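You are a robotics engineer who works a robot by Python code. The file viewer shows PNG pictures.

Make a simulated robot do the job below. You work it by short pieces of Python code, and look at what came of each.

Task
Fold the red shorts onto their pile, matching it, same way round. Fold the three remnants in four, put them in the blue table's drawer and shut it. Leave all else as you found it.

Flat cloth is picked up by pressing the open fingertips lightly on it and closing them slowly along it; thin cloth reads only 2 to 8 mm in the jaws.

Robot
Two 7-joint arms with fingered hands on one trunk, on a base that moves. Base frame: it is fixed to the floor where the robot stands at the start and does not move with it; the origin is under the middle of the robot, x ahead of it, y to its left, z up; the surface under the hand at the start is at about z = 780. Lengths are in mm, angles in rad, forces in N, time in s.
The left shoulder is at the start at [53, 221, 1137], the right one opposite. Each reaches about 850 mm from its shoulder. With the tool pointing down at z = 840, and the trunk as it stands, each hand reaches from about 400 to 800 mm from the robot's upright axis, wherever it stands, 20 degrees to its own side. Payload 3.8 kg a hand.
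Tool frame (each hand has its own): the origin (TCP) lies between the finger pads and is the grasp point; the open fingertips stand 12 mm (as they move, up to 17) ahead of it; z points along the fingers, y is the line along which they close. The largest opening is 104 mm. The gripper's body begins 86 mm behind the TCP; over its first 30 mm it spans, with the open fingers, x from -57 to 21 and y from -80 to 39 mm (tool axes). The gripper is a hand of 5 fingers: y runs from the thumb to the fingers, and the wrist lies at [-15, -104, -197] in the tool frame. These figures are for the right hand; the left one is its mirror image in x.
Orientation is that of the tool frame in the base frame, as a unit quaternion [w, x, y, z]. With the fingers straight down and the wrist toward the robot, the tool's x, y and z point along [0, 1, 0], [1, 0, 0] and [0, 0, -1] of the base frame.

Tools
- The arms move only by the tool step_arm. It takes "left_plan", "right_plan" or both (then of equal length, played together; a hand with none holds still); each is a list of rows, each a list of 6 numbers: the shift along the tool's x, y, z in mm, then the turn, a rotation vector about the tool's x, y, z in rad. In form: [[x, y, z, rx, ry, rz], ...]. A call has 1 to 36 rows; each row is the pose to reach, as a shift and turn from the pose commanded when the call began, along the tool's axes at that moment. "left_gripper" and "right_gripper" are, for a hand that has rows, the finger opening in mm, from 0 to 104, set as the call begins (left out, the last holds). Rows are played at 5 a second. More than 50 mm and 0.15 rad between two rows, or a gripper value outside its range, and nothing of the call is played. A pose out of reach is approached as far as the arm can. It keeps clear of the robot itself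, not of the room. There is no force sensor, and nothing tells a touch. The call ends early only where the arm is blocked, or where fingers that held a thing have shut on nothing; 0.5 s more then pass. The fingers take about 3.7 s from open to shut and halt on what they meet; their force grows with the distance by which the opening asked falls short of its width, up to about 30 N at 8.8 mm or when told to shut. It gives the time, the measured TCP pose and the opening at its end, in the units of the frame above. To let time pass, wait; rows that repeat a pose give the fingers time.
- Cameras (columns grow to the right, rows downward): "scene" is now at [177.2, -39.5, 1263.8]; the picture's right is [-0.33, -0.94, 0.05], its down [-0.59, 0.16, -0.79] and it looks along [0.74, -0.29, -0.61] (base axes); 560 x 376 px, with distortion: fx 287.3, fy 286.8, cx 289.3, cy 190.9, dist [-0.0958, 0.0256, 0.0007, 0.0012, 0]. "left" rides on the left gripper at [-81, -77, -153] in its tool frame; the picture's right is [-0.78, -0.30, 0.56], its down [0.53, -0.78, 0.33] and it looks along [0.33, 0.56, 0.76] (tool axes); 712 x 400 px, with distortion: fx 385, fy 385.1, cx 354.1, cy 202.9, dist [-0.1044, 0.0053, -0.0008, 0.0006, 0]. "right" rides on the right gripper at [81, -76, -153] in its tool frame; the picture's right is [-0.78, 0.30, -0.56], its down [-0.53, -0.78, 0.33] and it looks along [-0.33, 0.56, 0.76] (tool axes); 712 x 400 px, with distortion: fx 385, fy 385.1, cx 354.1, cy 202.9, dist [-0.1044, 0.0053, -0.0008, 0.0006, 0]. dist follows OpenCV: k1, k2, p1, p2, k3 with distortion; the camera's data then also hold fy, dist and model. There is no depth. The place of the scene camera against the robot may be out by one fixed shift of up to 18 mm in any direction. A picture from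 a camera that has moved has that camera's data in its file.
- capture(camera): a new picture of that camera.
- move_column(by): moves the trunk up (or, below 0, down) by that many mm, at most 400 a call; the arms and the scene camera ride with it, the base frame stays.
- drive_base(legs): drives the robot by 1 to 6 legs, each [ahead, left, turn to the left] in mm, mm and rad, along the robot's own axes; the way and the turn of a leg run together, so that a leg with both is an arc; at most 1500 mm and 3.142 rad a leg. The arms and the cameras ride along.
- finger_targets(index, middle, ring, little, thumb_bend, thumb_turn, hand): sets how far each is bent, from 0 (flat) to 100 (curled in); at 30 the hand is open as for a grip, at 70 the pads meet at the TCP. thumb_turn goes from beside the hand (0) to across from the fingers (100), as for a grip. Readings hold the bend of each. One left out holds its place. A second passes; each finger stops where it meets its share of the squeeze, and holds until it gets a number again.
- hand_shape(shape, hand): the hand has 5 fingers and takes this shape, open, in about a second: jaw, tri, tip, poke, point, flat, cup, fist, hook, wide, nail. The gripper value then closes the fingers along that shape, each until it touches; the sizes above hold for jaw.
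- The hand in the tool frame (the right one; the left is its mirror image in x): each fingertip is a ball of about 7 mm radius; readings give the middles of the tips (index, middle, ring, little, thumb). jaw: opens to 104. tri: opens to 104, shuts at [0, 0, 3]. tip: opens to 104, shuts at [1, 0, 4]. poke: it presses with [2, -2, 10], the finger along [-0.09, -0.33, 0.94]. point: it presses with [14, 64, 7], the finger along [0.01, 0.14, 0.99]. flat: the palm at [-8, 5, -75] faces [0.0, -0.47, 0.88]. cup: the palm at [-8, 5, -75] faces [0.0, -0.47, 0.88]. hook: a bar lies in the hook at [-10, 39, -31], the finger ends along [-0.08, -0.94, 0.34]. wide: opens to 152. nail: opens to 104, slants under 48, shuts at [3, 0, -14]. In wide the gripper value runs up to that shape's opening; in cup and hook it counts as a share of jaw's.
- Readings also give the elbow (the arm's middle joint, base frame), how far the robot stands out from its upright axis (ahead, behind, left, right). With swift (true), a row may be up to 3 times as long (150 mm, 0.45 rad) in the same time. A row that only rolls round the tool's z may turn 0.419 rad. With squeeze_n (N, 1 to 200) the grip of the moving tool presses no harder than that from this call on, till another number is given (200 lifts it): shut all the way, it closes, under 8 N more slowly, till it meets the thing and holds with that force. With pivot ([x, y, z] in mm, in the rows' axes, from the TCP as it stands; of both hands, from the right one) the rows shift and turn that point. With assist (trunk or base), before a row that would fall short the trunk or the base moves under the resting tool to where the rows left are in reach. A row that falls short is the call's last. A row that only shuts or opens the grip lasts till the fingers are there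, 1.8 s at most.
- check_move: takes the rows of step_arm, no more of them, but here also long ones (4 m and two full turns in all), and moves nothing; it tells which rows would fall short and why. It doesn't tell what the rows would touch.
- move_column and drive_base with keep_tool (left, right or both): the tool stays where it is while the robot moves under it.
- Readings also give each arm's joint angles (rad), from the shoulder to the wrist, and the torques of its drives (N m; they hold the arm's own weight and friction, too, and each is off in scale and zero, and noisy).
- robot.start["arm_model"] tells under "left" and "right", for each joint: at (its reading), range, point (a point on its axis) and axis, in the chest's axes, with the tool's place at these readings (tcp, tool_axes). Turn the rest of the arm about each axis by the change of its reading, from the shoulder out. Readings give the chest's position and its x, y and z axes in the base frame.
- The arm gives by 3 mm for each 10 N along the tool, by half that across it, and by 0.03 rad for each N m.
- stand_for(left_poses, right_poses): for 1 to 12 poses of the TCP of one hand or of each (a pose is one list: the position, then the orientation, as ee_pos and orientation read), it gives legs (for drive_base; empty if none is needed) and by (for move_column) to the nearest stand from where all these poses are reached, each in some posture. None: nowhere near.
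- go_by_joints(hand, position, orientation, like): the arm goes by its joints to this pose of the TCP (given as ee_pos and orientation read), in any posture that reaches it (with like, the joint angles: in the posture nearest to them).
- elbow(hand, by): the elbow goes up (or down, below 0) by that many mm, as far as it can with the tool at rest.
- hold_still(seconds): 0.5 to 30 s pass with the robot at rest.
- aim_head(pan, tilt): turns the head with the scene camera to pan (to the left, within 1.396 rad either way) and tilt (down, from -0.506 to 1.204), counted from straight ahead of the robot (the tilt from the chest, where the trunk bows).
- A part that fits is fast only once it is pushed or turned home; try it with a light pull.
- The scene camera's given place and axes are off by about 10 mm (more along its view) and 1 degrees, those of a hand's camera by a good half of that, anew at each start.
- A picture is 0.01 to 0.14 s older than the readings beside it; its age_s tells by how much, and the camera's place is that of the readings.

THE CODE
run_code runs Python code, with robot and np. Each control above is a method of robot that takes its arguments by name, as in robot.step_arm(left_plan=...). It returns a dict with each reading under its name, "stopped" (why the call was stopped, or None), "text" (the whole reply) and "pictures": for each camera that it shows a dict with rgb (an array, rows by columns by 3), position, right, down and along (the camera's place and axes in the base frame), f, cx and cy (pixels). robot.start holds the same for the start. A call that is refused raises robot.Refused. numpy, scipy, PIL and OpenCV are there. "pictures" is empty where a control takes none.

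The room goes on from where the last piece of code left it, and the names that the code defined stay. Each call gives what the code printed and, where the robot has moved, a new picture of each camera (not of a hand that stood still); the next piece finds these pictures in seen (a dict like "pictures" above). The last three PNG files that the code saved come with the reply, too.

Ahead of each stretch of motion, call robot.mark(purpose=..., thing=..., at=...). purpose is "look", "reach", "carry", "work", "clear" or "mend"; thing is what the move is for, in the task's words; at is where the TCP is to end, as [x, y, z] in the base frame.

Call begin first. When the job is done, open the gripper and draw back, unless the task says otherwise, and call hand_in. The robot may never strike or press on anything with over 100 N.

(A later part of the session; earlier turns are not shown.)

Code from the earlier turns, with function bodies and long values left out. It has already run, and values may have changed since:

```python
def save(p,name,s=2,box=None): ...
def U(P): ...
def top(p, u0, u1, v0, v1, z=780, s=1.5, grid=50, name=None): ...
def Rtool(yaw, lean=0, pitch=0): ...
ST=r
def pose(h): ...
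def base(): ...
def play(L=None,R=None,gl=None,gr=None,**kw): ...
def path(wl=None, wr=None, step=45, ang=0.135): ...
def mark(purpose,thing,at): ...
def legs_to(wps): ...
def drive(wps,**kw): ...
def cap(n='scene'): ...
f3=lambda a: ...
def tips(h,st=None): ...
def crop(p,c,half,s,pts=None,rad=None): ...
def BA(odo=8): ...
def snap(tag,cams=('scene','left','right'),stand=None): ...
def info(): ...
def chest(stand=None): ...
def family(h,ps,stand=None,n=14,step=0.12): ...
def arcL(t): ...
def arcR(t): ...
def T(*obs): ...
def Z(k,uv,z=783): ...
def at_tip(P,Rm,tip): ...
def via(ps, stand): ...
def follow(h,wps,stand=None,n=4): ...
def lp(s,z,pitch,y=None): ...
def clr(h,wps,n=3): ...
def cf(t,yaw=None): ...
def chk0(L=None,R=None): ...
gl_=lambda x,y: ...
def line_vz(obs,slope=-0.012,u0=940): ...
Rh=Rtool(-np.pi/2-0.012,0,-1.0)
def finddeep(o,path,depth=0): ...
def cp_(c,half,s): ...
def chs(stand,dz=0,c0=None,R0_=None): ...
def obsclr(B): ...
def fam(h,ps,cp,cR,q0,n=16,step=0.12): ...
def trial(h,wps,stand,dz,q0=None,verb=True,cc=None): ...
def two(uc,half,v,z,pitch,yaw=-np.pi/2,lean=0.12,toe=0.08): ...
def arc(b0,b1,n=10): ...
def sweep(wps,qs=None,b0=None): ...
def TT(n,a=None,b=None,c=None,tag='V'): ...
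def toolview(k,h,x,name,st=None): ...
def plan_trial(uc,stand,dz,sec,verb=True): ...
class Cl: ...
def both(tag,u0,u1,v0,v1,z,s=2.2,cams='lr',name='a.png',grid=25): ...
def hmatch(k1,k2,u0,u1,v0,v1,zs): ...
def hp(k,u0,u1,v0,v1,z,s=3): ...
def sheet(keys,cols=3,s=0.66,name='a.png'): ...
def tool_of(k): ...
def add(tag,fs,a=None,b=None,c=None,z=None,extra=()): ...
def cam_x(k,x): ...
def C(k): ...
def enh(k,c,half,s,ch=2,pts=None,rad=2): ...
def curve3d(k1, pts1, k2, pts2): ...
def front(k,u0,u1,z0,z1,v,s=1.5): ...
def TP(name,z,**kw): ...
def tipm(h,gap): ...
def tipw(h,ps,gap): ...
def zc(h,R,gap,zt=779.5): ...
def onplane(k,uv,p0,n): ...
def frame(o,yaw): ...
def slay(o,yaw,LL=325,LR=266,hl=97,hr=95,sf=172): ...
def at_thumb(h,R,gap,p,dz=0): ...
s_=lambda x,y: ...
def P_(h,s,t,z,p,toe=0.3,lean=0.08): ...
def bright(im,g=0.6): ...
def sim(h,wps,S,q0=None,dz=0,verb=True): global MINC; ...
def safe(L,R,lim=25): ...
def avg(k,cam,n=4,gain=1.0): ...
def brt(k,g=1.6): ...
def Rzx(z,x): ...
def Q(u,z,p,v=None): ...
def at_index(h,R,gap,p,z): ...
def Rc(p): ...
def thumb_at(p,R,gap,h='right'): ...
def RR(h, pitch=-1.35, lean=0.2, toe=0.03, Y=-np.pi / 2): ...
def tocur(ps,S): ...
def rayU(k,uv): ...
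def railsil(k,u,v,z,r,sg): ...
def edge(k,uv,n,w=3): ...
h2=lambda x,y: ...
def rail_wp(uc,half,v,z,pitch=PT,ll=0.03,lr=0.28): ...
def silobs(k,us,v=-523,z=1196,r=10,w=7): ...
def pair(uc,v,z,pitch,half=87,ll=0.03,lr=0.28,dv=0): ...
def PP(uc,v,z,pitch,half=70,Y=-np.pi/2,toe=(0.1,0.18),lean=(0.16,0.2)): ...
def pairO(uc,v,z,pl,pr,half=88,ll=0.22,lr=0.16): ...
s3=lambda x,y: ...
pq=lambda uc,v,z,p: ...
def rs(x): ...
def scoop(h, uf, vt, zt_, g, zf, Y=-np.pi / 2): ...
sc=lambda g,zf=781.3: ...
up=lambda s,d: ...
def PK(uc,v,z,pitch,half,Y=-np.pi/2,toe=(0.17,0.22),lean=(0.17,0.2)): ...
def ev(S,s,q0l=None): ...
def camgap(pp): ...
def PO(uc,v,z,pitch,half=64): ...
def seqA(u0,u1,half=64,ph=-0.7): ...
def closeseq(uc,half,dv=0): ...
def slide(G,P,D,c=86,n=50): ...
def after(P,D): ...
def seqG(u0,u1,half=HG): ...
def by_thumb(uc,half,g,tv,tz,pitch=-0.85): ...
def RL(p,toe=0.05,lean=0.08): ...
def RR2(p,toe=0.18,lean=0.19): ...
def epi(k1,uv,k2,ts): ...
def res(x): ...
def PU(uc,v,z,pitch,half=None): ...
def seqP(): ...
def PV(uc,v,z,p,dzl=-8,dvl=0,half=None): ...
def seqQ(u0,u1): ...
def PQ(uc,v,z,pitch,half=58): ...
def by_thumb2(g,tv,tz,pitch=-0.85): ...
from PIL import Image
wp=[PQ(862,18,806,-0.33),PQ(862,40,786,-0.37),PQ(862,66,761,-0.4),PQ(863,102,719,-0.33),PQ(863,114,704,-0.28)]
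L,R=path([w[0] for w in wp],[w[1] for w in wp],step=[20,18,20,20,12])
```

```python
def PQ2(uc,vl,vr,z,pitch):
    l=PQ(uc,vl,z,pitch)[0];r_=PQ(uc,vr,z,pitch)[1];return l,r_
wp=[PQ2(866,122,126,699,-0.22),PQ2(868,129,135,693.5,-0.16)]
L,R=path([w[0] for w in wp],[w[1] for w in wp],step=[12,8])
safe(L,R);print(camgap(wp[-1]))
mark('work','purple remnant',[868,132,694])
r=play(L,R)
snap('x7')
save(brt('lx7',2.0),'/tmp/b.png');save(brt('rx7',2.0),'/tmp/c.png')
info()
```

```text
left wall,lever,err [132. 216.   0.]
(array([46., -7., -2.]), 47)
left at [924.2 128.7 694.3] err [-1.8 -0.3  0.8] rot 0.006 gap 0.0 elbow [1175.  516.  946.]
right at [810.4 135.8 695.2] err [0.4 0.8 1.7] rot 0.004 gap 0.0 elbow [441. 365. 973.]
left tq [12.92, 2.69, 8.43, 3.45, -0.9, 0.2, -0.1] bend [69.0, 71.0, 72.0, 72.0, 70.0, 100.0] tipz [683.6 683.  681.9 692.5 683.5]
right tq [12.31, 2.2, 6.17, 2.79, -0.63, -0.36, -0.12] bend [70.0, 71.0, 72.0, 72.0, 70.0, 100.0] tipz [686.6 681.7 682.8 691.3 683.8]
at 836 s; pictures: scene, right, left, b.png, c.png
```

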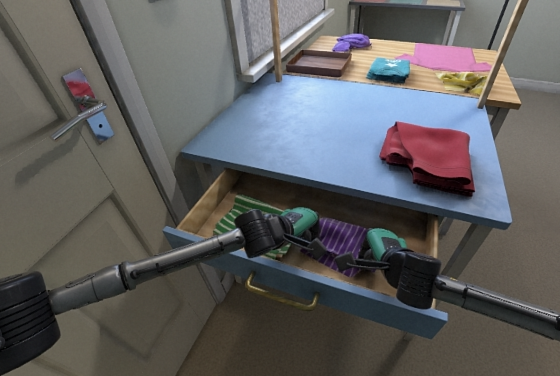

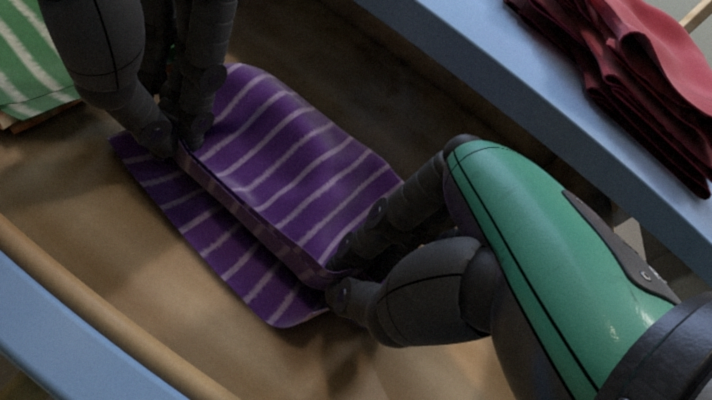

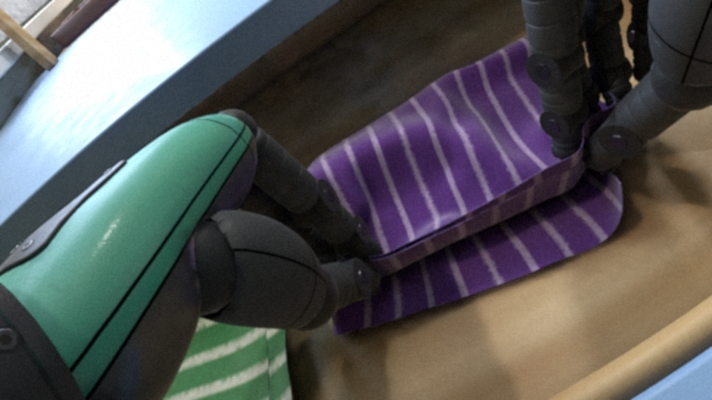

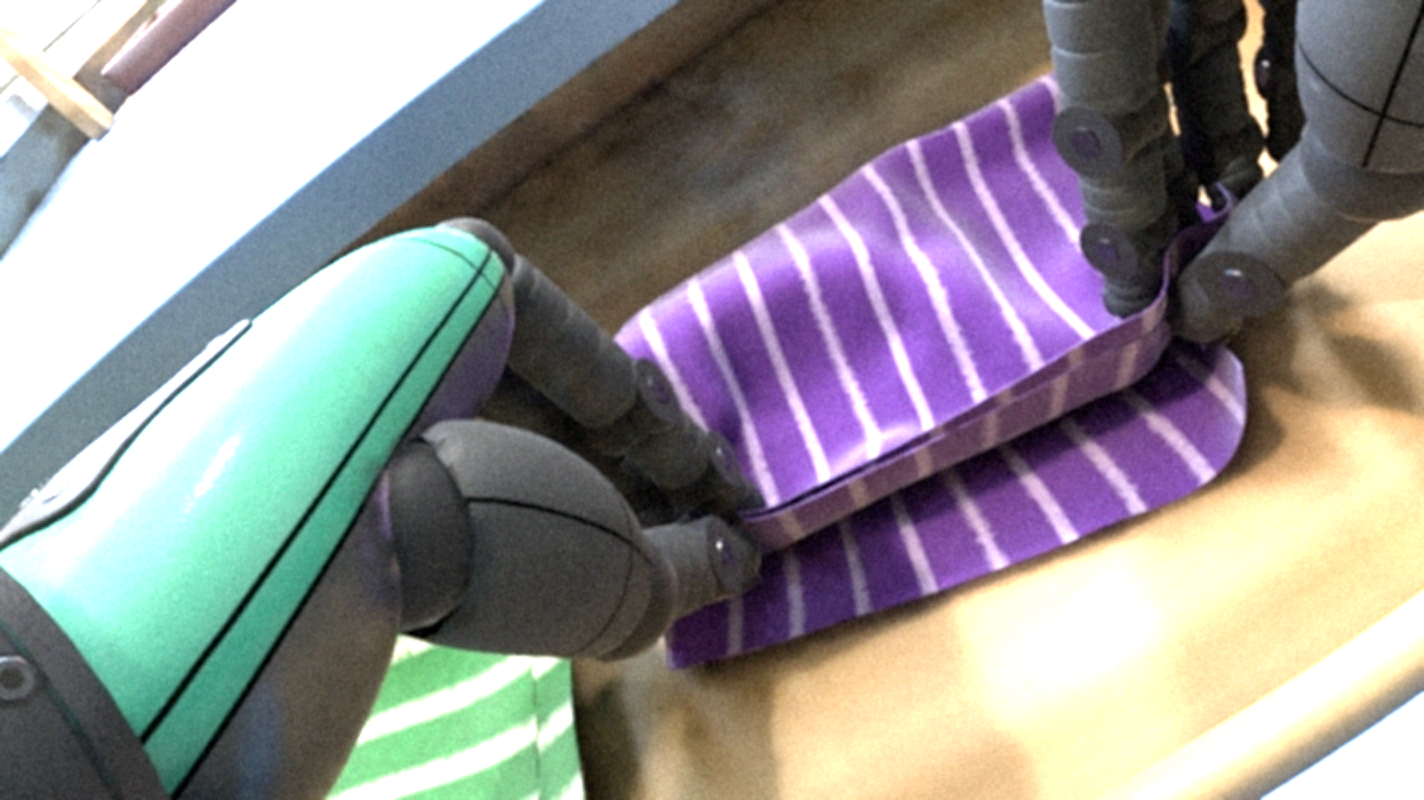

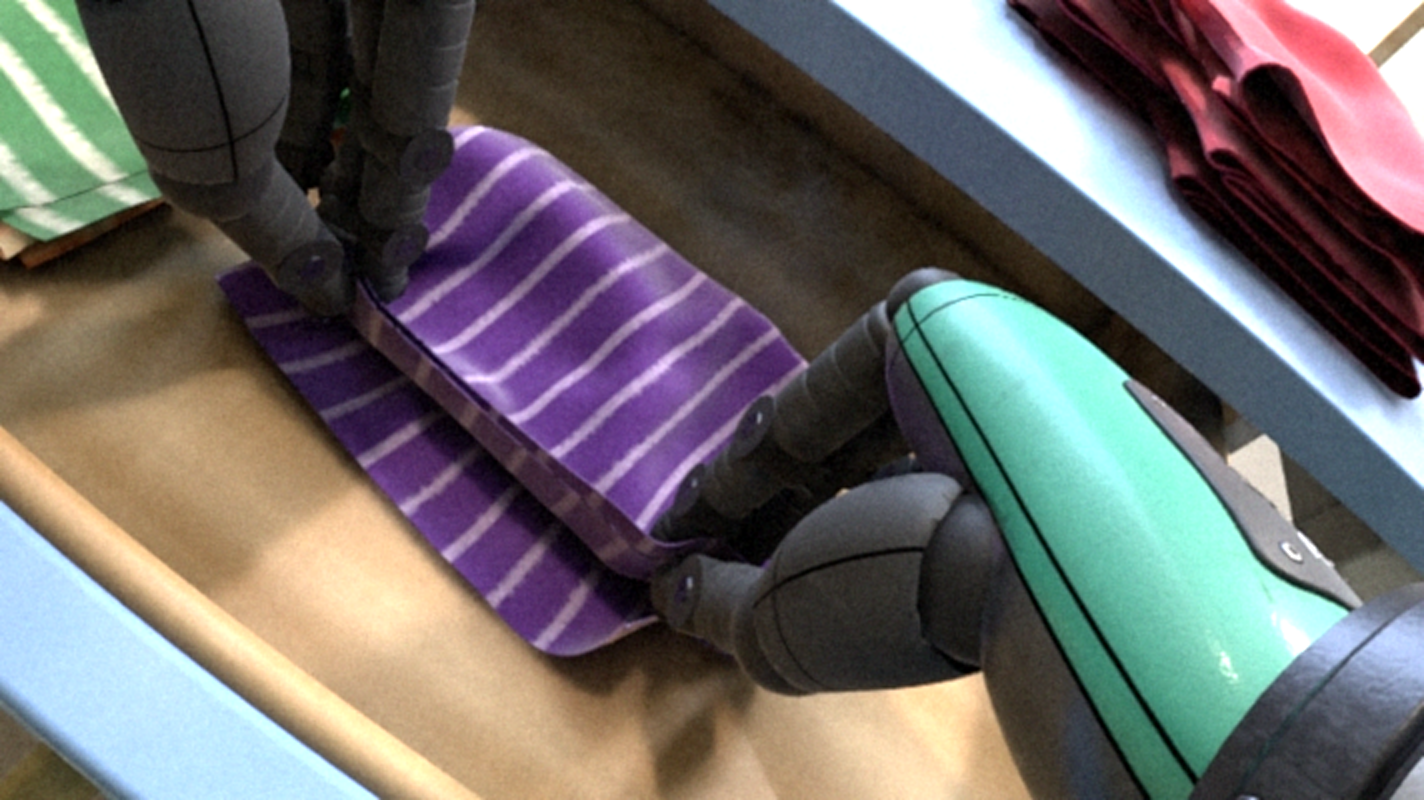

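```python
print('left low',T(('lx7',(335,334)),('rx7',(108,138))))
for a,b in (((367,327),(124,162)),((398,318),(141,185)),((432,307),(160,208)),((465,295),(181,233)),((500,284),(202,256)),((535,270),(223,279)),((569,256),(246,302)),((604,238),(269,323))): print('hem',T(('lx7',a),('rx7',b)))
a=crop(brt('lx7',2.4),(590,165),(60,50),8);b=crop(brt('rx7',2.4),(320,290),(60,50),8)
Image.fromarray(np.hstack([a,b])).save('/tmp/a.png')
```

```text
left low (array([952.4, 143.6, 679.3]), [1.7, 1.7])
hem (array([936.3, 148.9, 678.7]), [1.8, 1.8])
hem (array([921.3, 152.9, 677.9]), [1.6, 1.6])
hem (array([904.9, 158. , 680.1]), [1.7, 1.7])
hem (array([890. , 159.8, 676. ]), [1.4, 1.4])
hem (array([874.8, 163.7, 676.4]), [1.8, 1.8])
hem (array([859.8, 167.8, 678.3]), [1.7, 1.7])
hem (array([844.9, 169.9, 676.7]), [1.8, 1.8])
hem (array([830.6, 173.6, 681. ]), [1.6, 1.6])
at 836 s; pictures: a.png
```

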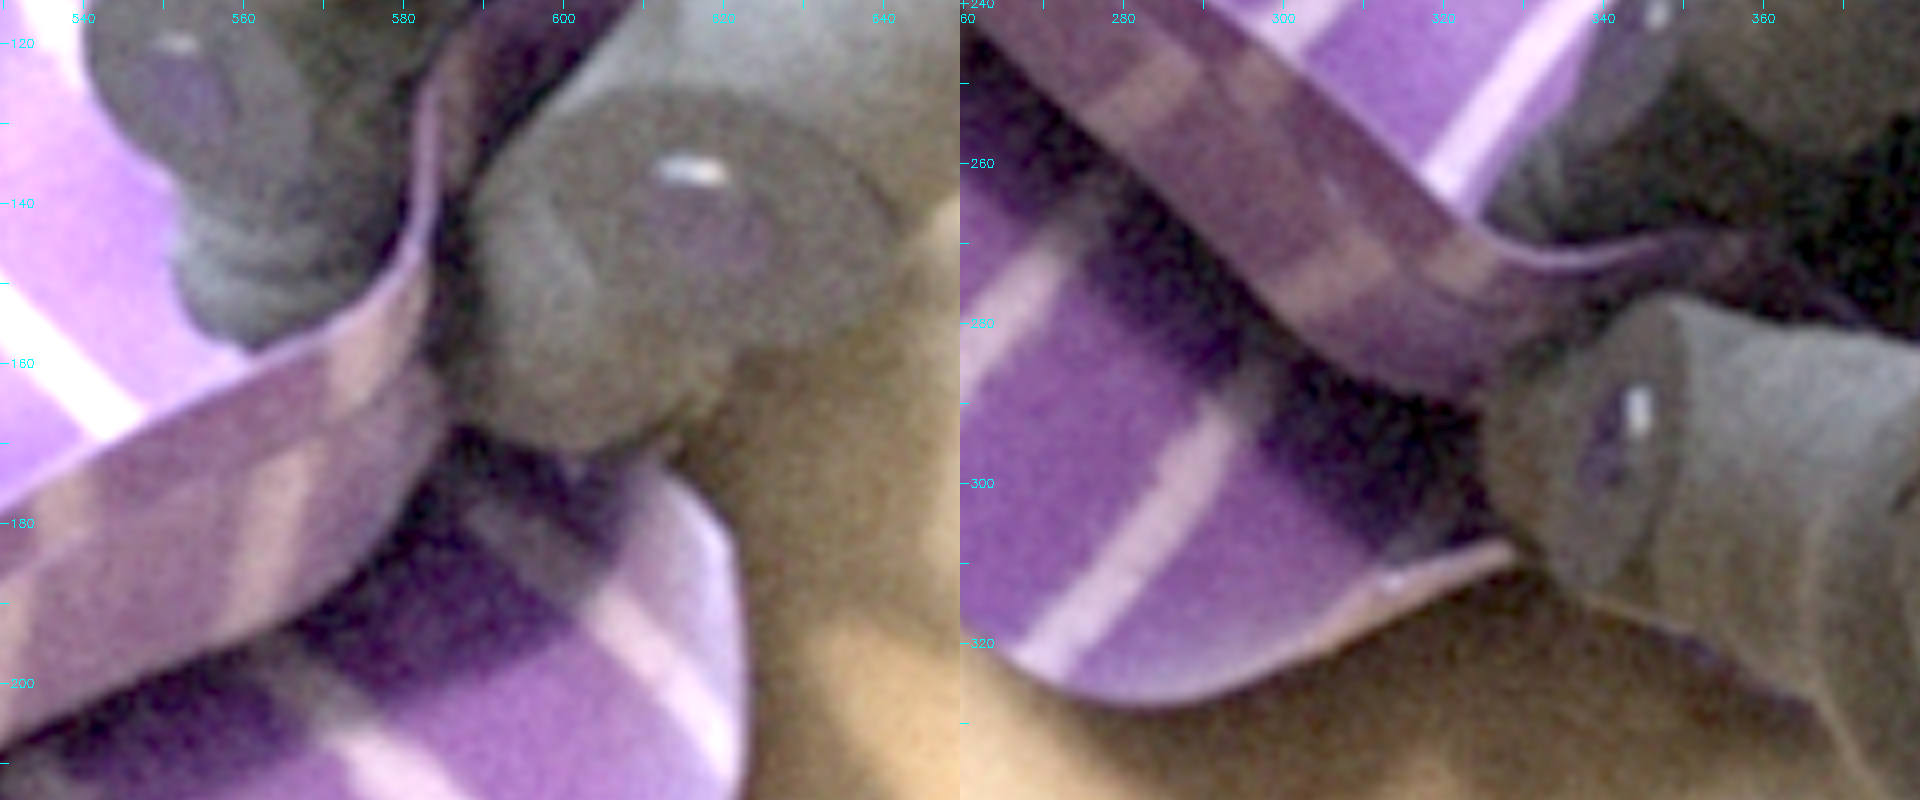

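```python
mark('clear','purple remnant',[868,140,800])
seq=[PQ2(868,130,136,694,-0.16),PQ2(868,132,138,695,-0.15),PQ2(868,134,140,696,-0.14),PQ2(868,135,141,697,-0.13),PQ2(868,137,143,701,-0.12),PQ2(868,139,144,711,-0.12),PQ2(868,139,144,728,-0.14),PQ2(868,138,142,755,-0.19),PQ2(868,140,142,782,-0.25),PQ2(868,146,146,800,-0.3)]
L=[s[0] for s in seq];R=[s[1] for s in seq]
safe(L,R)
r=play(L,R,24,24)
snap('x8')
save(brt('lx8',2.0),'/tmp/b.png');save(brt('rx8',2.0),'/tmp/c.png')
Image.fromarray(crop(brt('sx8',1.8),(340,235),(80,60),8)).save('/tmp/a.png')
```

```text
left wall,lever,err [ 95. 204.   0.]
left at [924.5 145.5 800.9] err [-1.5 -0.5  0.9] rot 0.005 gap 25.0 elbow [1209.  540.  970.]
right at [809.5 146.  801.6] err [-0.5 -0.   1.6] rot 0.001 gap 24.3 elbow [ 412.  361. 1003.]
at 839 s; pictures: scene, right, left, b.png, c.png, a.png
```

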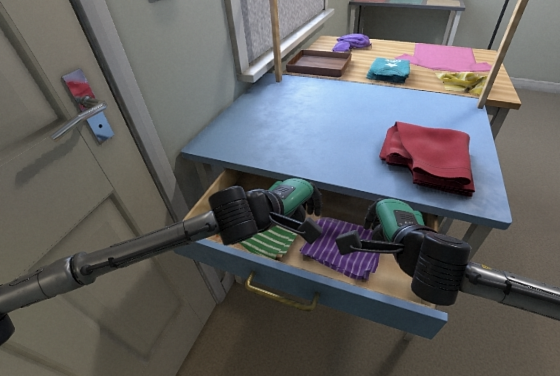

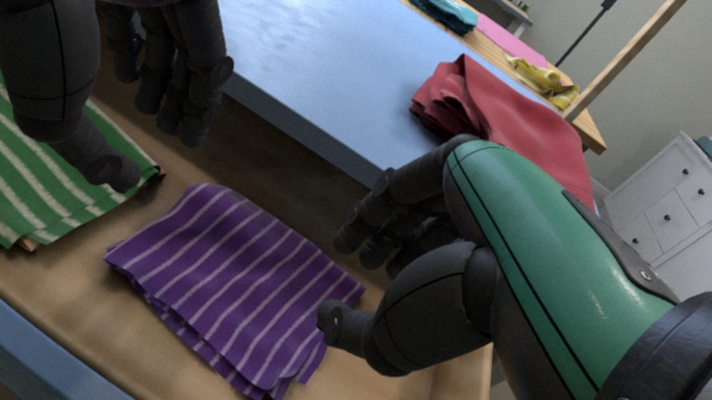

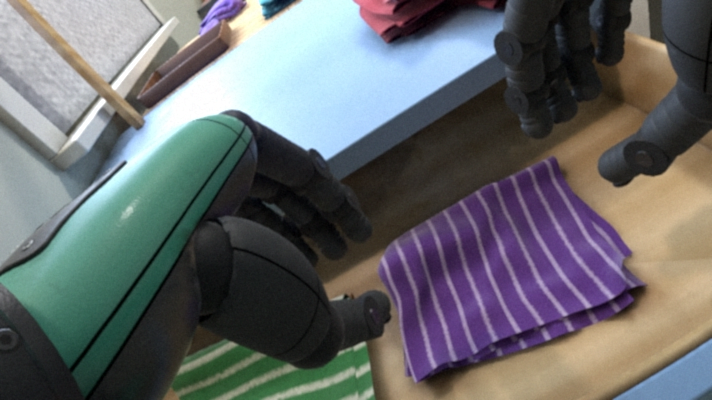

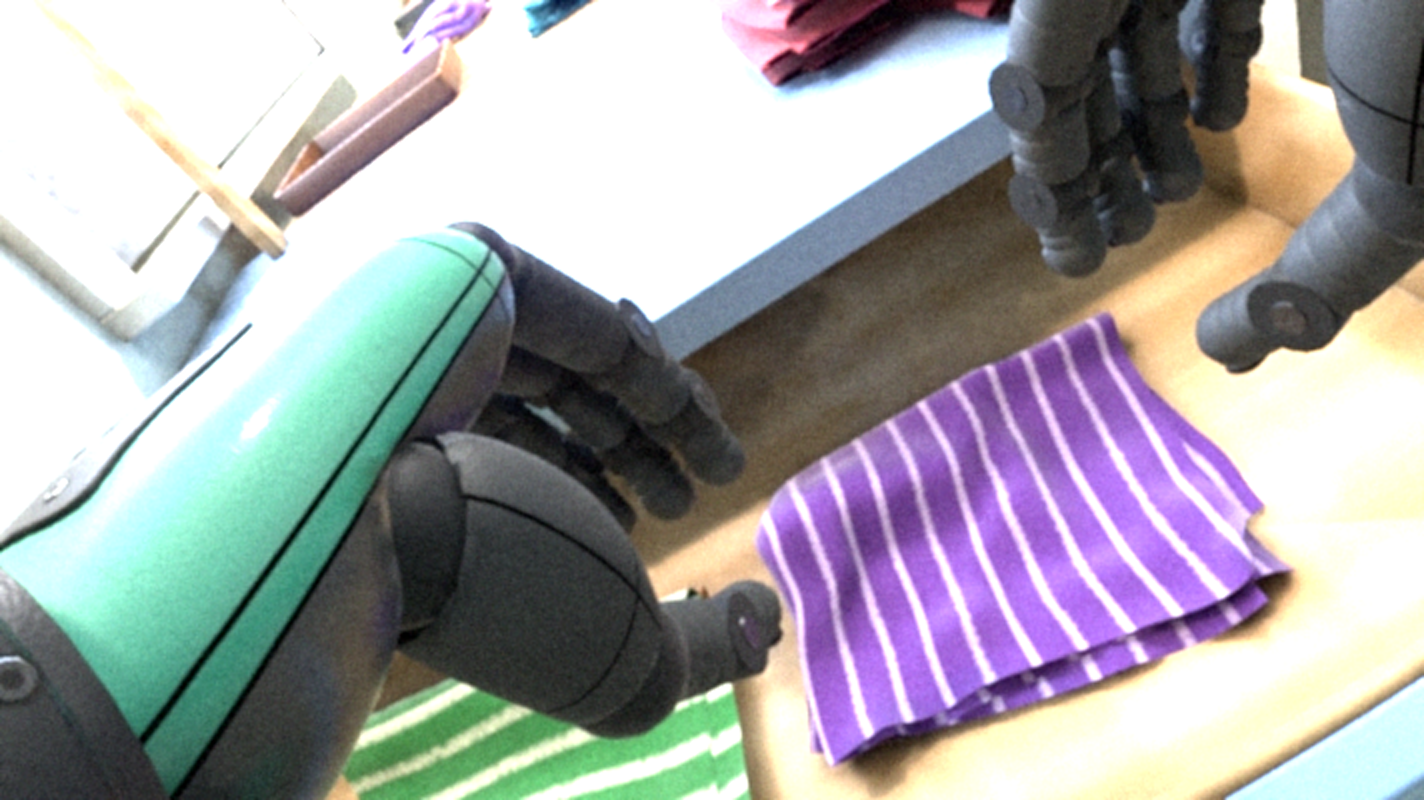

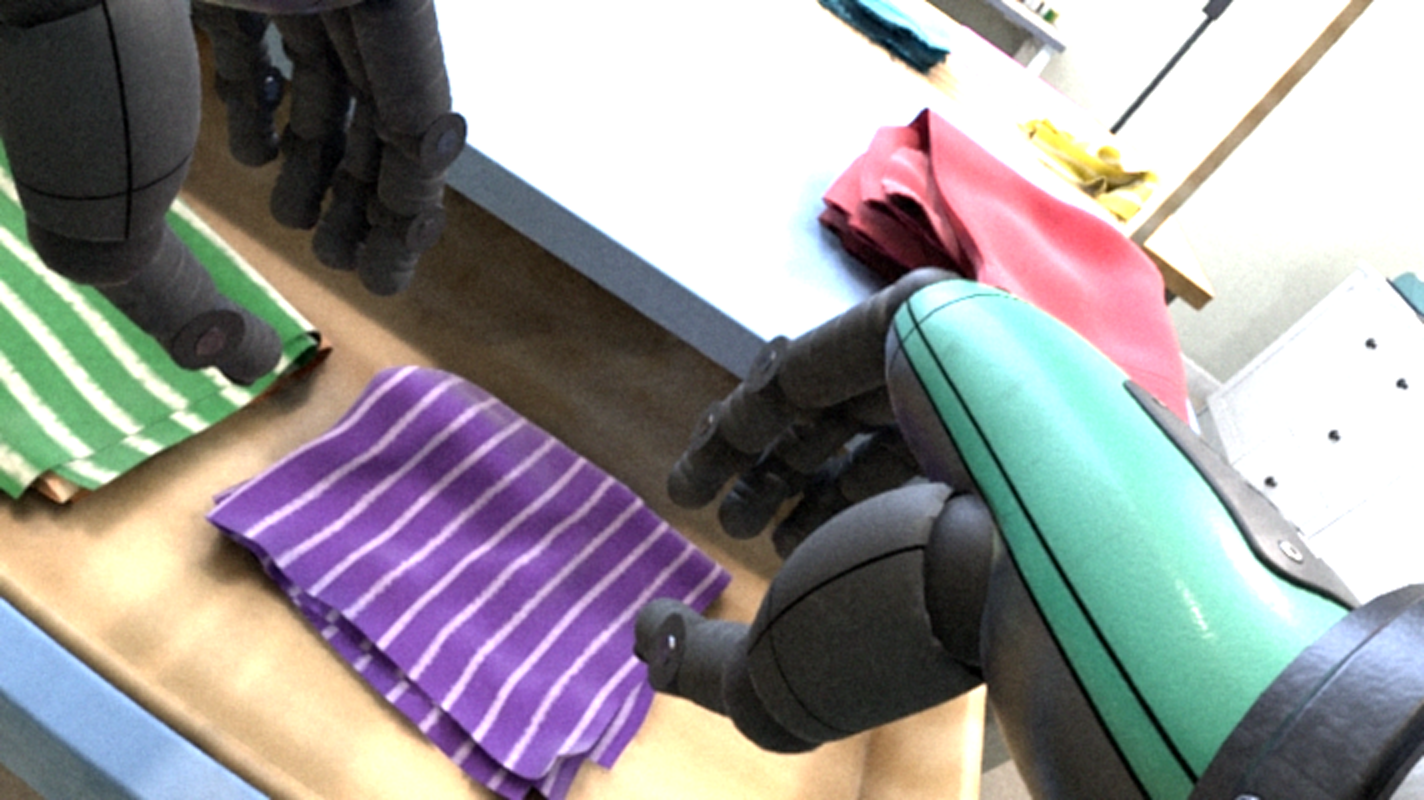

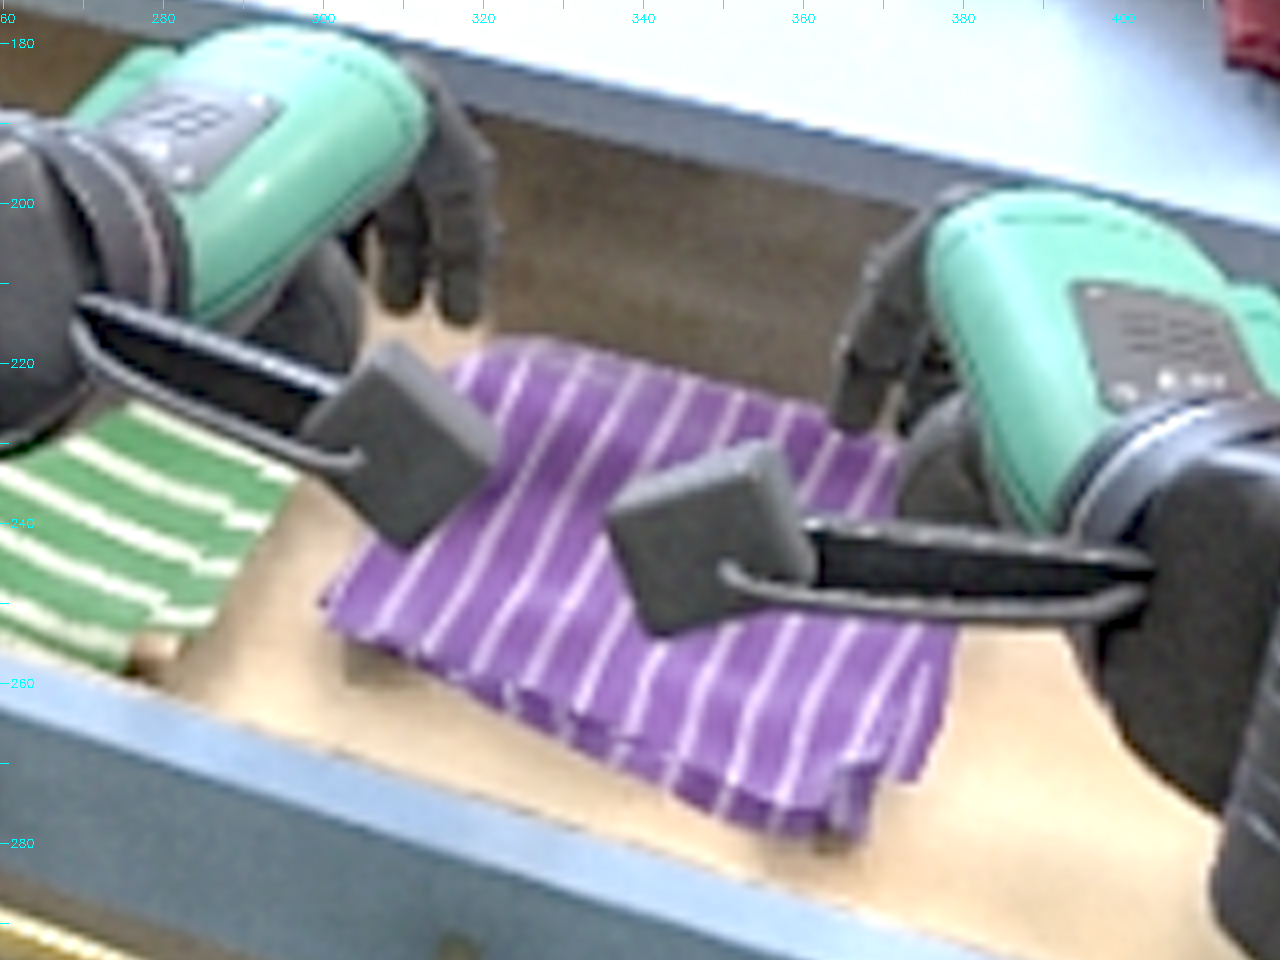

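```python
a=crop(brt('lx8',1.8),(615,275),(45,45),10);b=crop(brt('rx8',1.8),(275,365),(45,45),10)
Image.fromarray(np.hstack([a,b])).save('/tmp/a.png')
Image.fromarray(np.hstack([top(brt('lx8',1.8),740,1000,0,220,z=682,s=3),top(brt('rx8',1.8),740,1000,0,220,z=682,s=3)])).save('/tmp/b.png')
print('left top',T(('lx8',(416,383)),('rx8',(103,258))))
print('left low',T(('lx8',(406,374)),('rx8',(106,249))))
print('outer low',T(('lx8',(632,255)),('rx8',(305,384))))
print('fold right',T(('lx8',(555,157)),('rx8',(365,289))))
for a,b in (((395,242),(208,184)),((413,230),(228,189)),((429,221),(247,201)),((444,211),(262,210)),((460,202),(277,220)),((477,191),(292,230)),((495,183),(306,240)),((512,176),(320,251)),((530,168),(347,274))): print('fold',T(('lx8',a),('rx8',b)))
```

```text
left top (array([946.4, 154.3, 689.5]), [2.4, 2.4])
left low (array([951.1, 145.4, 687.2]), [1.4, 1.4])
outer low (array([783.9, 148.2, 681.3]), [3.1, 3.1])
fold right (array([775.4,  61.9, 704.3]), [2.3, 2.3])
fold (array([908.8, 107.9, 761.5]), [0.0, 0.0])
fold (array([895.7, 108.2, 765.3]), [1.8, 1.8])
fold (array([884.6,  97.5, 754. ]), [2.1, 2.1])
fold (array([873.2,  96.2, 753.2]), [2.1, 2.1])
fold (array([861.5,  94.6, 751.2]), [2.2, 2.2])
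fold (array([849.2,  96.5, 753.2]), [2.0, 2.0])
fold (array([837.8,  99.5, 754.8]), [2.5, 2.5])
fold (array([826. ,  98.7, 751.8]), [2.9, 2.9])
fold (array([793.6,  54.6, 700.3]), [2.0, 2.0])
at 839 s; pictures: a.png, b.png
```

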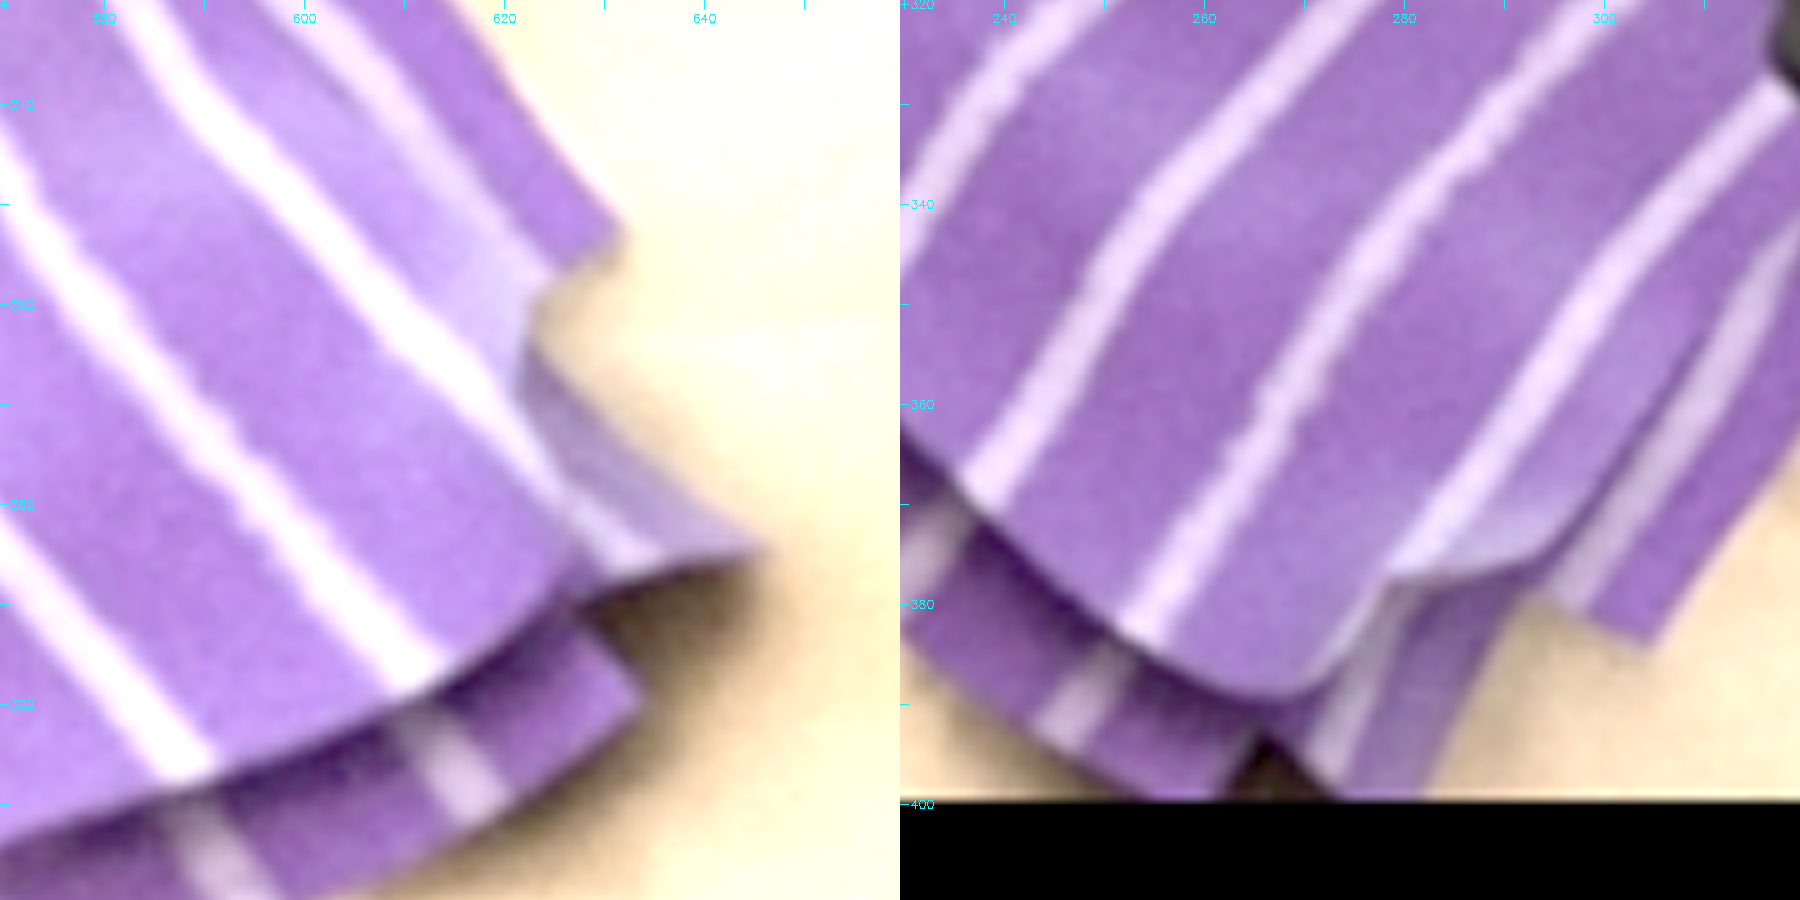

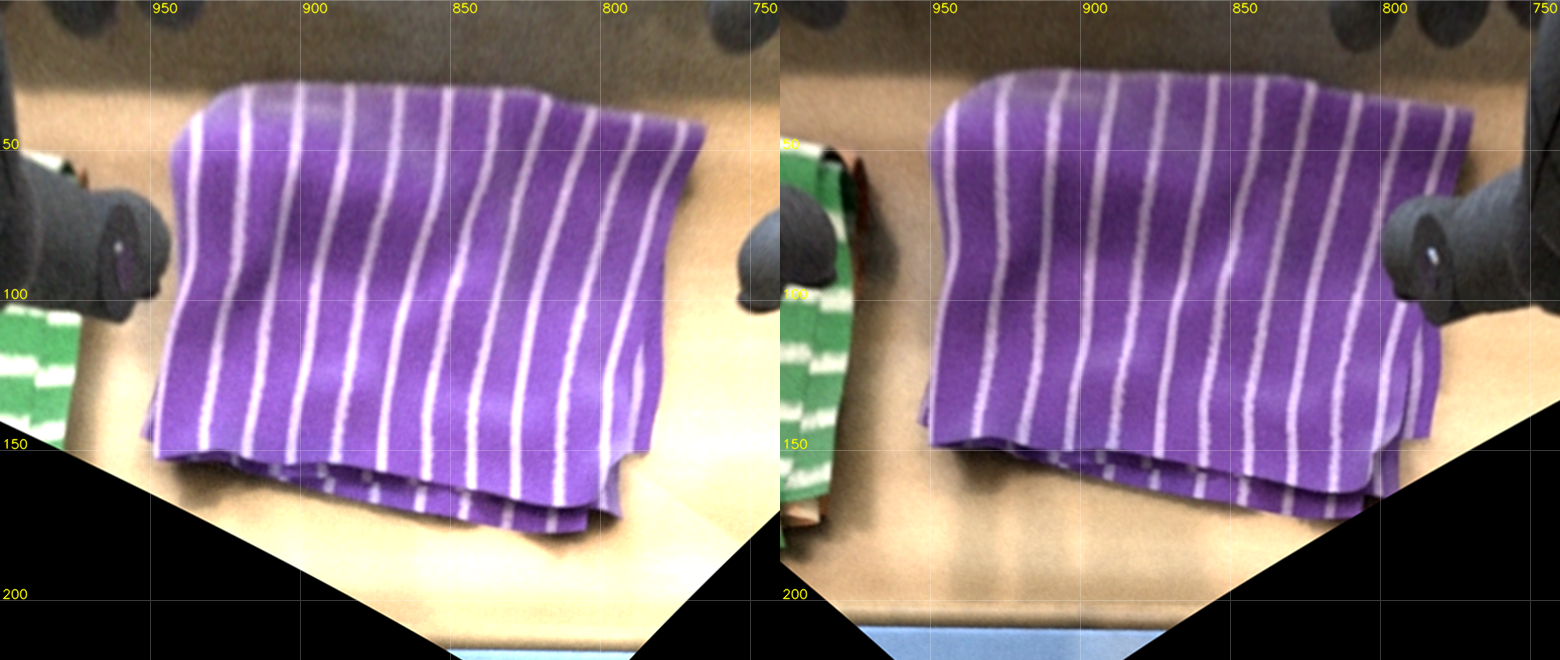

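```python
for a,b in (((413,230),(228,189)),((413,230),(247,201)),((429,221),(247,201)),((444,211),(262,210)),((444,211),(277,220)),((460,202),(292,230)),((477,191),(306,240)),((495,183),(320,251)),((512,176),(334,262))): print('fold',T(('lx8',a),('rx8',b)))
print(base(),ST['chest'] if 'chest' in ST else [k for k in ST])
for h in('left','right'):print(h,pose(h)[0],np.round(pose(h)[1],2).tolist())
print(np.round(Rh,2))
```

```text
fold (array([895.7, 108.2, 765.3]), [1.8, 1.8])
fold (array([898.3,  47.1, 701.8]), [1.6, 1.6])
fold (array([884.6,  97.5, 754. ]), [2.1, 2.1])
fold (array([873.2,  96.2, 753.2]), [2.1, 2.1])
fold (array([868.5,  44.4, 699.2]), [1.8, 1.8])
fold (array([853.2,  42.4, 696.6]), [1.9, 1.9])
fold (array([838.2,  49.3, 703.5]), [1.4, 1.4])
fold (array([823.4,  52.3, 704.2]), [1.8, 1.8])
fold (array([808.2,  50.9, 699.8]), [2.3, 2.3])
[762.66 660.27  -1.44] ['stopped', 'text', 'time', 'left_ee_pos', 'left_orientation', 'left_finger_gap', 'left_shape', 'left_bend', 'left_fingertips', 'left_joint angles', 'left_joint torques', 'left_elbow', 'right_ee_pos', 'right_orientation', 'right_finger_gap', 'right_shape', 'right_bend', 'right_fingertips', 'right_joint angles', 'right_joint torques', 'right_elbow', "left joints allow a turn about the tool's z of", "right joints allow a turn about the tool's z of", 'trunk travel left (down, up)', 'robot x, y, heading', 'stands out', 'chest position', 'chest axes', 'head pan, tilt', 'pictures']
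left [924.53 145.52 800.9 ] [[0.98, -0.09, -0.2], [-0.14, -0.95, -0.27], [-0.17, 0.29, -0.94]]
right [809.45 145.99 801.6 ] [[0.96, 0.15, 0.25], [0.21, -0.95, -0.25], [0.2, 0.29, -0.94]]
[[ 1.   -0.01 -0.01]
 [-0.01 -0.54 -0.84]
 [ 0.    0.84 -0.54]]
at 839 s; pictures: none, as the robot has not moved
```

```python
Rp=Rtool(-1.57+0.22,0.0,-1.05)
Rm1=Rtool(-1.57+0.22,0.1,-0.6);Rm2=Rtool(-1.57+0.22,0.03,-0.95)
wr=[((805,225,822),Rm1),((800,285,775),Rm2),((800,278,720),Rp),((800,255,712),Rp),((800,120,712),Rp),((800,14,712),Rp),((780,150,760),Rp),((680,230,880),Rm1)]
q=sim('right',wr,None)
print(np.round(tipw('right',((800,255,712),Rp),0)).tolist())
wl=[((1000,170,850),Rtool(-1.6,-0.15,-0.4)),((1040,200,880),Rtool(-1.6,-0.1,-0.45))]
q=sim('left',wl,None)
wl=[((1000,146,850),Rtool(-1.6,-0.15,-0.4)),((1050,146,870),Rtool(-1.6,-0.1,-0.6))]
q=sim('left',wl,None)
print(ST['chest position'],ST['chest axes'],ST['stands out'],ST['trunk travel left (down, up)'])
```

```text
r [805. 225. 822.] e 0 elb [412. 384. 970.] wall 505 lever 478 axis 191 low 823 [ 0.98  0.68 -1.66  2.22 -0.48 -1.45  1.72]
  r [800. 285. 775.] e 0 elb [440. 416. 922.] wall 506 lever 532 axis 107 low 746 [ 0.8   0.55 -1.92  1.98 -1.11 -1.67  1.89]
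  r [800. 278. 720.] e 0 elb [466. 427. 903.] wall 506 lever 561 axis 112 low 669 [ 0.74  0.45 -1.95  1.67 -1.21 -1.68  2.04]
  r [800. 255. 712.] e 0 elb [469. 422. 905.] wall 506 lever 558 axis 135 low 661 [ 0.76  0.44 -1.94  1.62 -1.19 -1.64  2.09]
  r [800. 120. 712.] e 0 elb [487. 386. 928.] wall 506 lever 536 axis 269 low 661 [ 0.9   0.4  -1.84  1.35 -1.07 -1.37  2.25]
  r [800.  14. 712.] e 0 elb [534. 366. 940.] wall 506 lever 535 axis 301 low 661 [ 0.99  0.24 -1.8   0.95 -1.05 -1.14  2.45]
  r [780. 150. 760.] e 0 elb [442. 386. 948.] wall 526 lever 534 axis 241 low 709 [ 0.94  0.56 -1.84  1.67 -1.06 -1.44  2.11]
  r [680. 230. 880.] e 32 elb [ 303.  431. 1086.] wall 635 lever 596 axis 247 low 866 [ 1.41  1.21 -2.    2.48 -0.43 -1.26  1.88]
[[807.0, 249.0, 716.0], [791.0, 246.0, 717.0], [774.0, 245.0, 719.0], [758.0, 252.0, 727.0], [800.0, 256.0, 704.0]]
  l [1000.  170.  850.] e 0 elb [1252.  593. 1016.] wall 54 lever 222 axis 365 low 848 [ 0.57  1.14 -0.82  2.2   0.19 -0.79  1.22]
  l [1040.  200.  880.] e 0 elb [1276.  630. 1078.] wall 30 lever 216 axis 351 low 880 [ 0.47  1.4  -0.74  2.33  0.12 -0.71  1.38]
  l [1000.  146.  850.] e 0 elb [1243.  577. 1005.] wall 63 lever 212 axis 383 low 848 [ 0.63  1.07 -0.84  2.12  0.24 -0.78  1.15]
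  l [1050.  146.  870.] e 0 elb [1258.  615. 1025.] wall 48 lever 202 axis 389 low 871 [ 0.42  1.2  -0.69  2.14 -0.12 -0.61  1.41]
[665.5, 749.1, 1143.7] [[0.2603, -0.9536, -0.1512], [0.9647, 0.2633, 0.0001], [0.0397, -0.1459, 0.9885]] [590.0, 350.0, 500.0, 440.0] [-217.0, 239.0]
at 839 s; pictures: none, as the robot has not moved
```

```python
print('right yawed')
for yaw,u in ((-2.05,780),(-2.2,790)):
    Rp=Rtool(yaw,0.0,-1.0);Rm1=Rtool((yaw-1.35)/2-0.1,0.1,-0.55);Rm2=Rtool(yaw,0.03,-0.9)
    wr=[((u,220,820),Rm1),((u-8,280,775),Rm2),((u-8,274,722),Rp),((u,255,712),Rp),((u,120,712),Rp),((u,14,712),Rp)]
    sim('right',wr,None)
print('left handle')
wl=[((935,225,822),Rtool(-1.6,-0.1,-0.55)),((945,300,785),Rtool(-1.57,0,-0.85)),((945,315,730),Rh),((945,274,704),Rh),((943,150,705),Rh),((940,32,705),Rh),((950,110,745),Rh)]
sim('left',wl,None)
print('left panel')
Rq=Rtool(-1.15,0,-1.0)
wl=[((885,220,820),Rtool(-1.35,-0.1,-0.55)),((830,282,775),Rtool(-1.15,0,-0.9)),((815,276,722),Rq),((805,255,712),Rq),((805,120,712),Rq),((805,13,712),Rq)]
sim('left',wl,None)
```

```text
right yawed
  r [780. 220. 820.] e 0 elb [472. 370. 949.] wall 463 lever 429 axis 192 low 821 [ 0.97  0.46 -1.62  2.09 -0.38 -1.93  1.82]
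  r [772. 280. 775.] e 0 elb [533. 516. 852.] wall 423 lever 434 axis 129 low 755 [ 0.35  0.18 -1.37  1.68 -1.3  -1.97  1.64]
  r [772. 274. 722.] e 0 elb [553. 519. 851.] wall 421 lever 466 axis 130 low 683 [ 0.35  0.11 -1.39  1.39 -1.33 -1.94  1.81]
  r [780. 255. 712.] e 0 elb [568. 513. 853.] wall 413 lever 460 axis 142 low 673 [ 0.37  0.07 -1.37  1.29 -1.31 -1.9   1.86]
  r [780. 120. 712.] e 0 elb [606. 454. 879.] wall 413 lever 452 axis 187 low 673 [ 0.59 -0.04 -1.23  0.95 -1.18 -1.66  1.95]
  r [780.  14. 712.] e 7 elb [696. 412. 948.] wall 418 lever 453 axis 185 low 679 [ 0.9  -0.34 -1.28  0.2  -1.   -1.38  2.24]
  r [790. 220. 820.] e 0 elb [494. 412. 905.] wall 444 lever 409 axis 198 low 821 [ 0.74  0.36 -1.41  2.02 -0.58 -1.92  1.65]
  r [782. 280. 775.] e 0 elb [580. 545. 848.] wall 398 lever 406 axis 118 low 755 [ 0.25  0.01 -1.22  1.53 -1.44 -1.97  1.62]
  r [782. 274. 722.] e 0 elb [601. 542. 852.] wall 395 lever 439 axis 119 low 683 [ 0.28 -0.06 -1.22  1.21 -1.45 -1.96  1.81]
  r [790. 255. 712.] e 0 elb [618. 532. 857.] wall 387 lever 435 axis 122 low 673 [ 0.32 -0.12 -1.2   1.1  -1.42 -1.92  1.87]
  r [790. 120. 712.] e 0 elb [670. 460. 899.] wall 387 lever 430 axis 149 low 673 [ 0.61 -0.27 -1.04  0.63 -1.3  -1.69  2.02]
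  r [790.  14. 712.] e 27 elb [706. 411. 957.] wall 408 lever 436 axis 183 low 697 [ 0.95 -0.37 -1.54  0.2  -0.62 -1.48  2.2 ]
left handle
  l [935. 225. 822.] e 0 elb [1223.  621.  962.] wall 83 lever 283 axis 260 low 823 [ 0.3   0.98 -0.88  2.33 -0.42 -0.93  1.41]
  l [945. 300. 785.] e 0 elb [1216.  685.  958.] wall 90 lever 345 axis 183 low 769 [-0.05  0.99 -0.97  2.24 -1.34 -1.02  1.87]
  l [945. 315. 730.] e 0 elb [1191.  688.  932.] wall 115 lever 360 axis 165 low 691 [-0.04  0.87 -1.06  1.93 -1.71 -1.12  2.18]
  l [945. 274. 704.] e 0 elb [1172.  668.  911.] wall 134 lever 353 axis 201 low 665 [ 0.06  0.77 -1.06  1.77 -1.71 -1.05  2.24]
  l [943. 150. 705.] e 0 elb [1136.  599.  887.] wall 170 lever 317 axis 292 low 666 [ 0.31  0.59 -1.01  1.51 -1.63 -0.85  2.26]
  l [940.  32. 705.] e 0 elb [1082.  510.  891.] wall 224 lever 284 axis 281 low 666 [ 0.61  0.35 -1.03  1.06 -1.69 -0.72  2.43]
  l [950. 110. 745.] e 0 elb [1138.  583.  891.] wall 168 lever 302 axis 312 low 706 [ 0.37  0.59 -0.93  1.56 -1.52 -0.74  2.15]
left panel
  l [885. 220. 820.] e 0 elb [1149.  583.  898.] wall 157 lever 294 axis 211 low 821 [ 0.39  0.63 -1.05  2.23 -0.61 -1.35  1.39]
  l [830. 282. 775.] e 0 elb [1060.  603.  855.] wall 246 lever 374 axis 114 low 755 [ 0.28  0.33 -1.35  1.83 -1.35 -1.65  1.6 ]
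  l [815. 276. 722.] e 0 elb [1028.  595.  850.] wall 278 lever 390 axis 118 low 683 [ 0.29  0.22 -1.4   1.51 -1.44 -1.66  1.82]
  l [805. 255. 712.] e 0 elb [1011.  583.  850.] wall 295 lever 394 axis 129 low 673 [ 0.33  0.15 -1.38  1.4  -1.42 -1.63  1.85]
  l [805. 120. 712.] e 0 elb [963. 509. 875.] wall 340 lever 380 axis 179 low 673 [ 0.56 -0.04 -1.26  1.   -1.31 -1.42  1.96]
  l [805.  13. 712.] e 11 elb [878. 443. 947.] wall 340 lever 412 axis 174 low 681 [ 0.9  -0.37 -1.57  0.25 -0.91 -1.23  2.28]
at 839 s; pictures: none, as the robot has not moved
```

```python
Image.fromarray(top(brt('sx8',1.5),820,1080,180,340,z=709,s=4)).save('/tmp/a.png')
wl=[((938,222,816),Rtool(-1.62,-0.1,-0.55)),((948,287,785),Rtool(-1.6,-0.02,-0.85)),((950,300,738),Rh),((950,294,717),Rh)]
Rr0=Rtool(-1.33,0.15,-0.4)
wr=[((750,155,830),Rtool(-1.34,0.18,-0.34)),((690,165,860),Rr0),((660,170,872),Rr0),((655,171,874),Rr0)]
L,R=path(wl,wr,step=[40,40,30,15])
print(len(L),[camgap((a,b))[1] for a,b in zip(L,R)])
sim('left',wl,None);sim('right',wr,None)
print(chk0(L,R))
for ps in L: print(np.round(ps[0]),np.round(tipw('left',ps,27)[[1,4]]).tolist())
```

```text
10 [72, 102, 135, 176, 219, 262, 300, 339, 347, 355]
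  l [938. 222. 816.] e 0 elb [1224.  623.  964.] wall 82 lever 284 axis 267 low 817 [ 0.29  0.99 -0.86  2.3  -0.42 -0.88  1.41]
  l [948. 287. 785.] e 0 elb [1216.  685.  959.] wall 90 lever 345 axis 196 low 769 [-0.06  0.99 -0.91  2.22 -1.33 -0.94  1.9 ]
  l [950. 300. 738.] e 0 elb [1191.  690.  932.] wall 115 lever 361 axis 181 low 699 [-0.06  0.87 -1.    1.95 -1.7  -1.06  2.17]
  l [950. 294. 717.] e 0 elb [1181.  685.  922.] wall 125 lever 362 axis 186 low 678 [-0.03  0.82 -1.01  1.85 -1.73 -1.06  2.22]
  r [750. 155. 830.] e 0 elb [ 358.  388. 1029.] wall 569 lever 523 axis 308 low 827 [ 1.13  0.92 -1.49  2.17  0.08 -1.07  1.59]
  r [690. 165. 860.] e 0 elb [ 309.  431. 1062.] wall 627 lever 580 axis 309 low 858 [ 1.14  1.17 -1.47  2.33  0.05 -0.99  1.59]
  r [660. 170. 872.] e 0 elb [ 290.  457. 1083.] wall 657 lever 610 axis 318 low 870 [ 1.15  1.3  -1.46  2.39  0.08 -0.91  1.58]
  r [655. 171. 874.] e 0 elb [ 287.  462. 1087.] wall 662 lever 615 axis 320 low 872 [ 1.15  1.32 -1.46  2.4   0.08 -0.9   1.57]
left: row 9, 10 (row 9: the arm would meet the robot's body; short by 11.0 mm and 0.0 rad; the last pose is in reach with the trunk moved by -50.0 mm; with 
[930. 171. 805.] [[939.0, 149.0, 808.0], [931.0, 190.0, 795.0]]
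[934. 197. 811.] [[944.0, 175.0, 815.0], [934.0, 214.0, 799.0]]
[938. 222. 816.] [[949.0, 201.0, 822.0], [937.0, 238.0, 803.0]]
[941. 244. 806.] [[952.0, 224.0, 814.0], [941.0, 259.0, 791.0]]
[945. 265. 795.] [[956.0, 247.0, 806.0], [944.0, 279.0, 779.0]]
[948. 287. 785.] [[959.0, 270.0, 798.0], [948.0, 299.0, 767.0]]
[949. 294. 762.] [[960.0, 278.0, 776.0], [949.0, 304.0, 743.0]]
[950. 300. 738.] [[961.0, 285.0, 754.0], [950.0, 309.0, 719.0]]
[950. 297. 728.] [[961.0, 282.0, 743.0], [950.0, 306.0, 708.0]]
[950. 294. 717.] [[961.0, 279.0, 733.0], [950.0, 303.0, 698.0]]
at 839 s; pictures: scene, a.png
```

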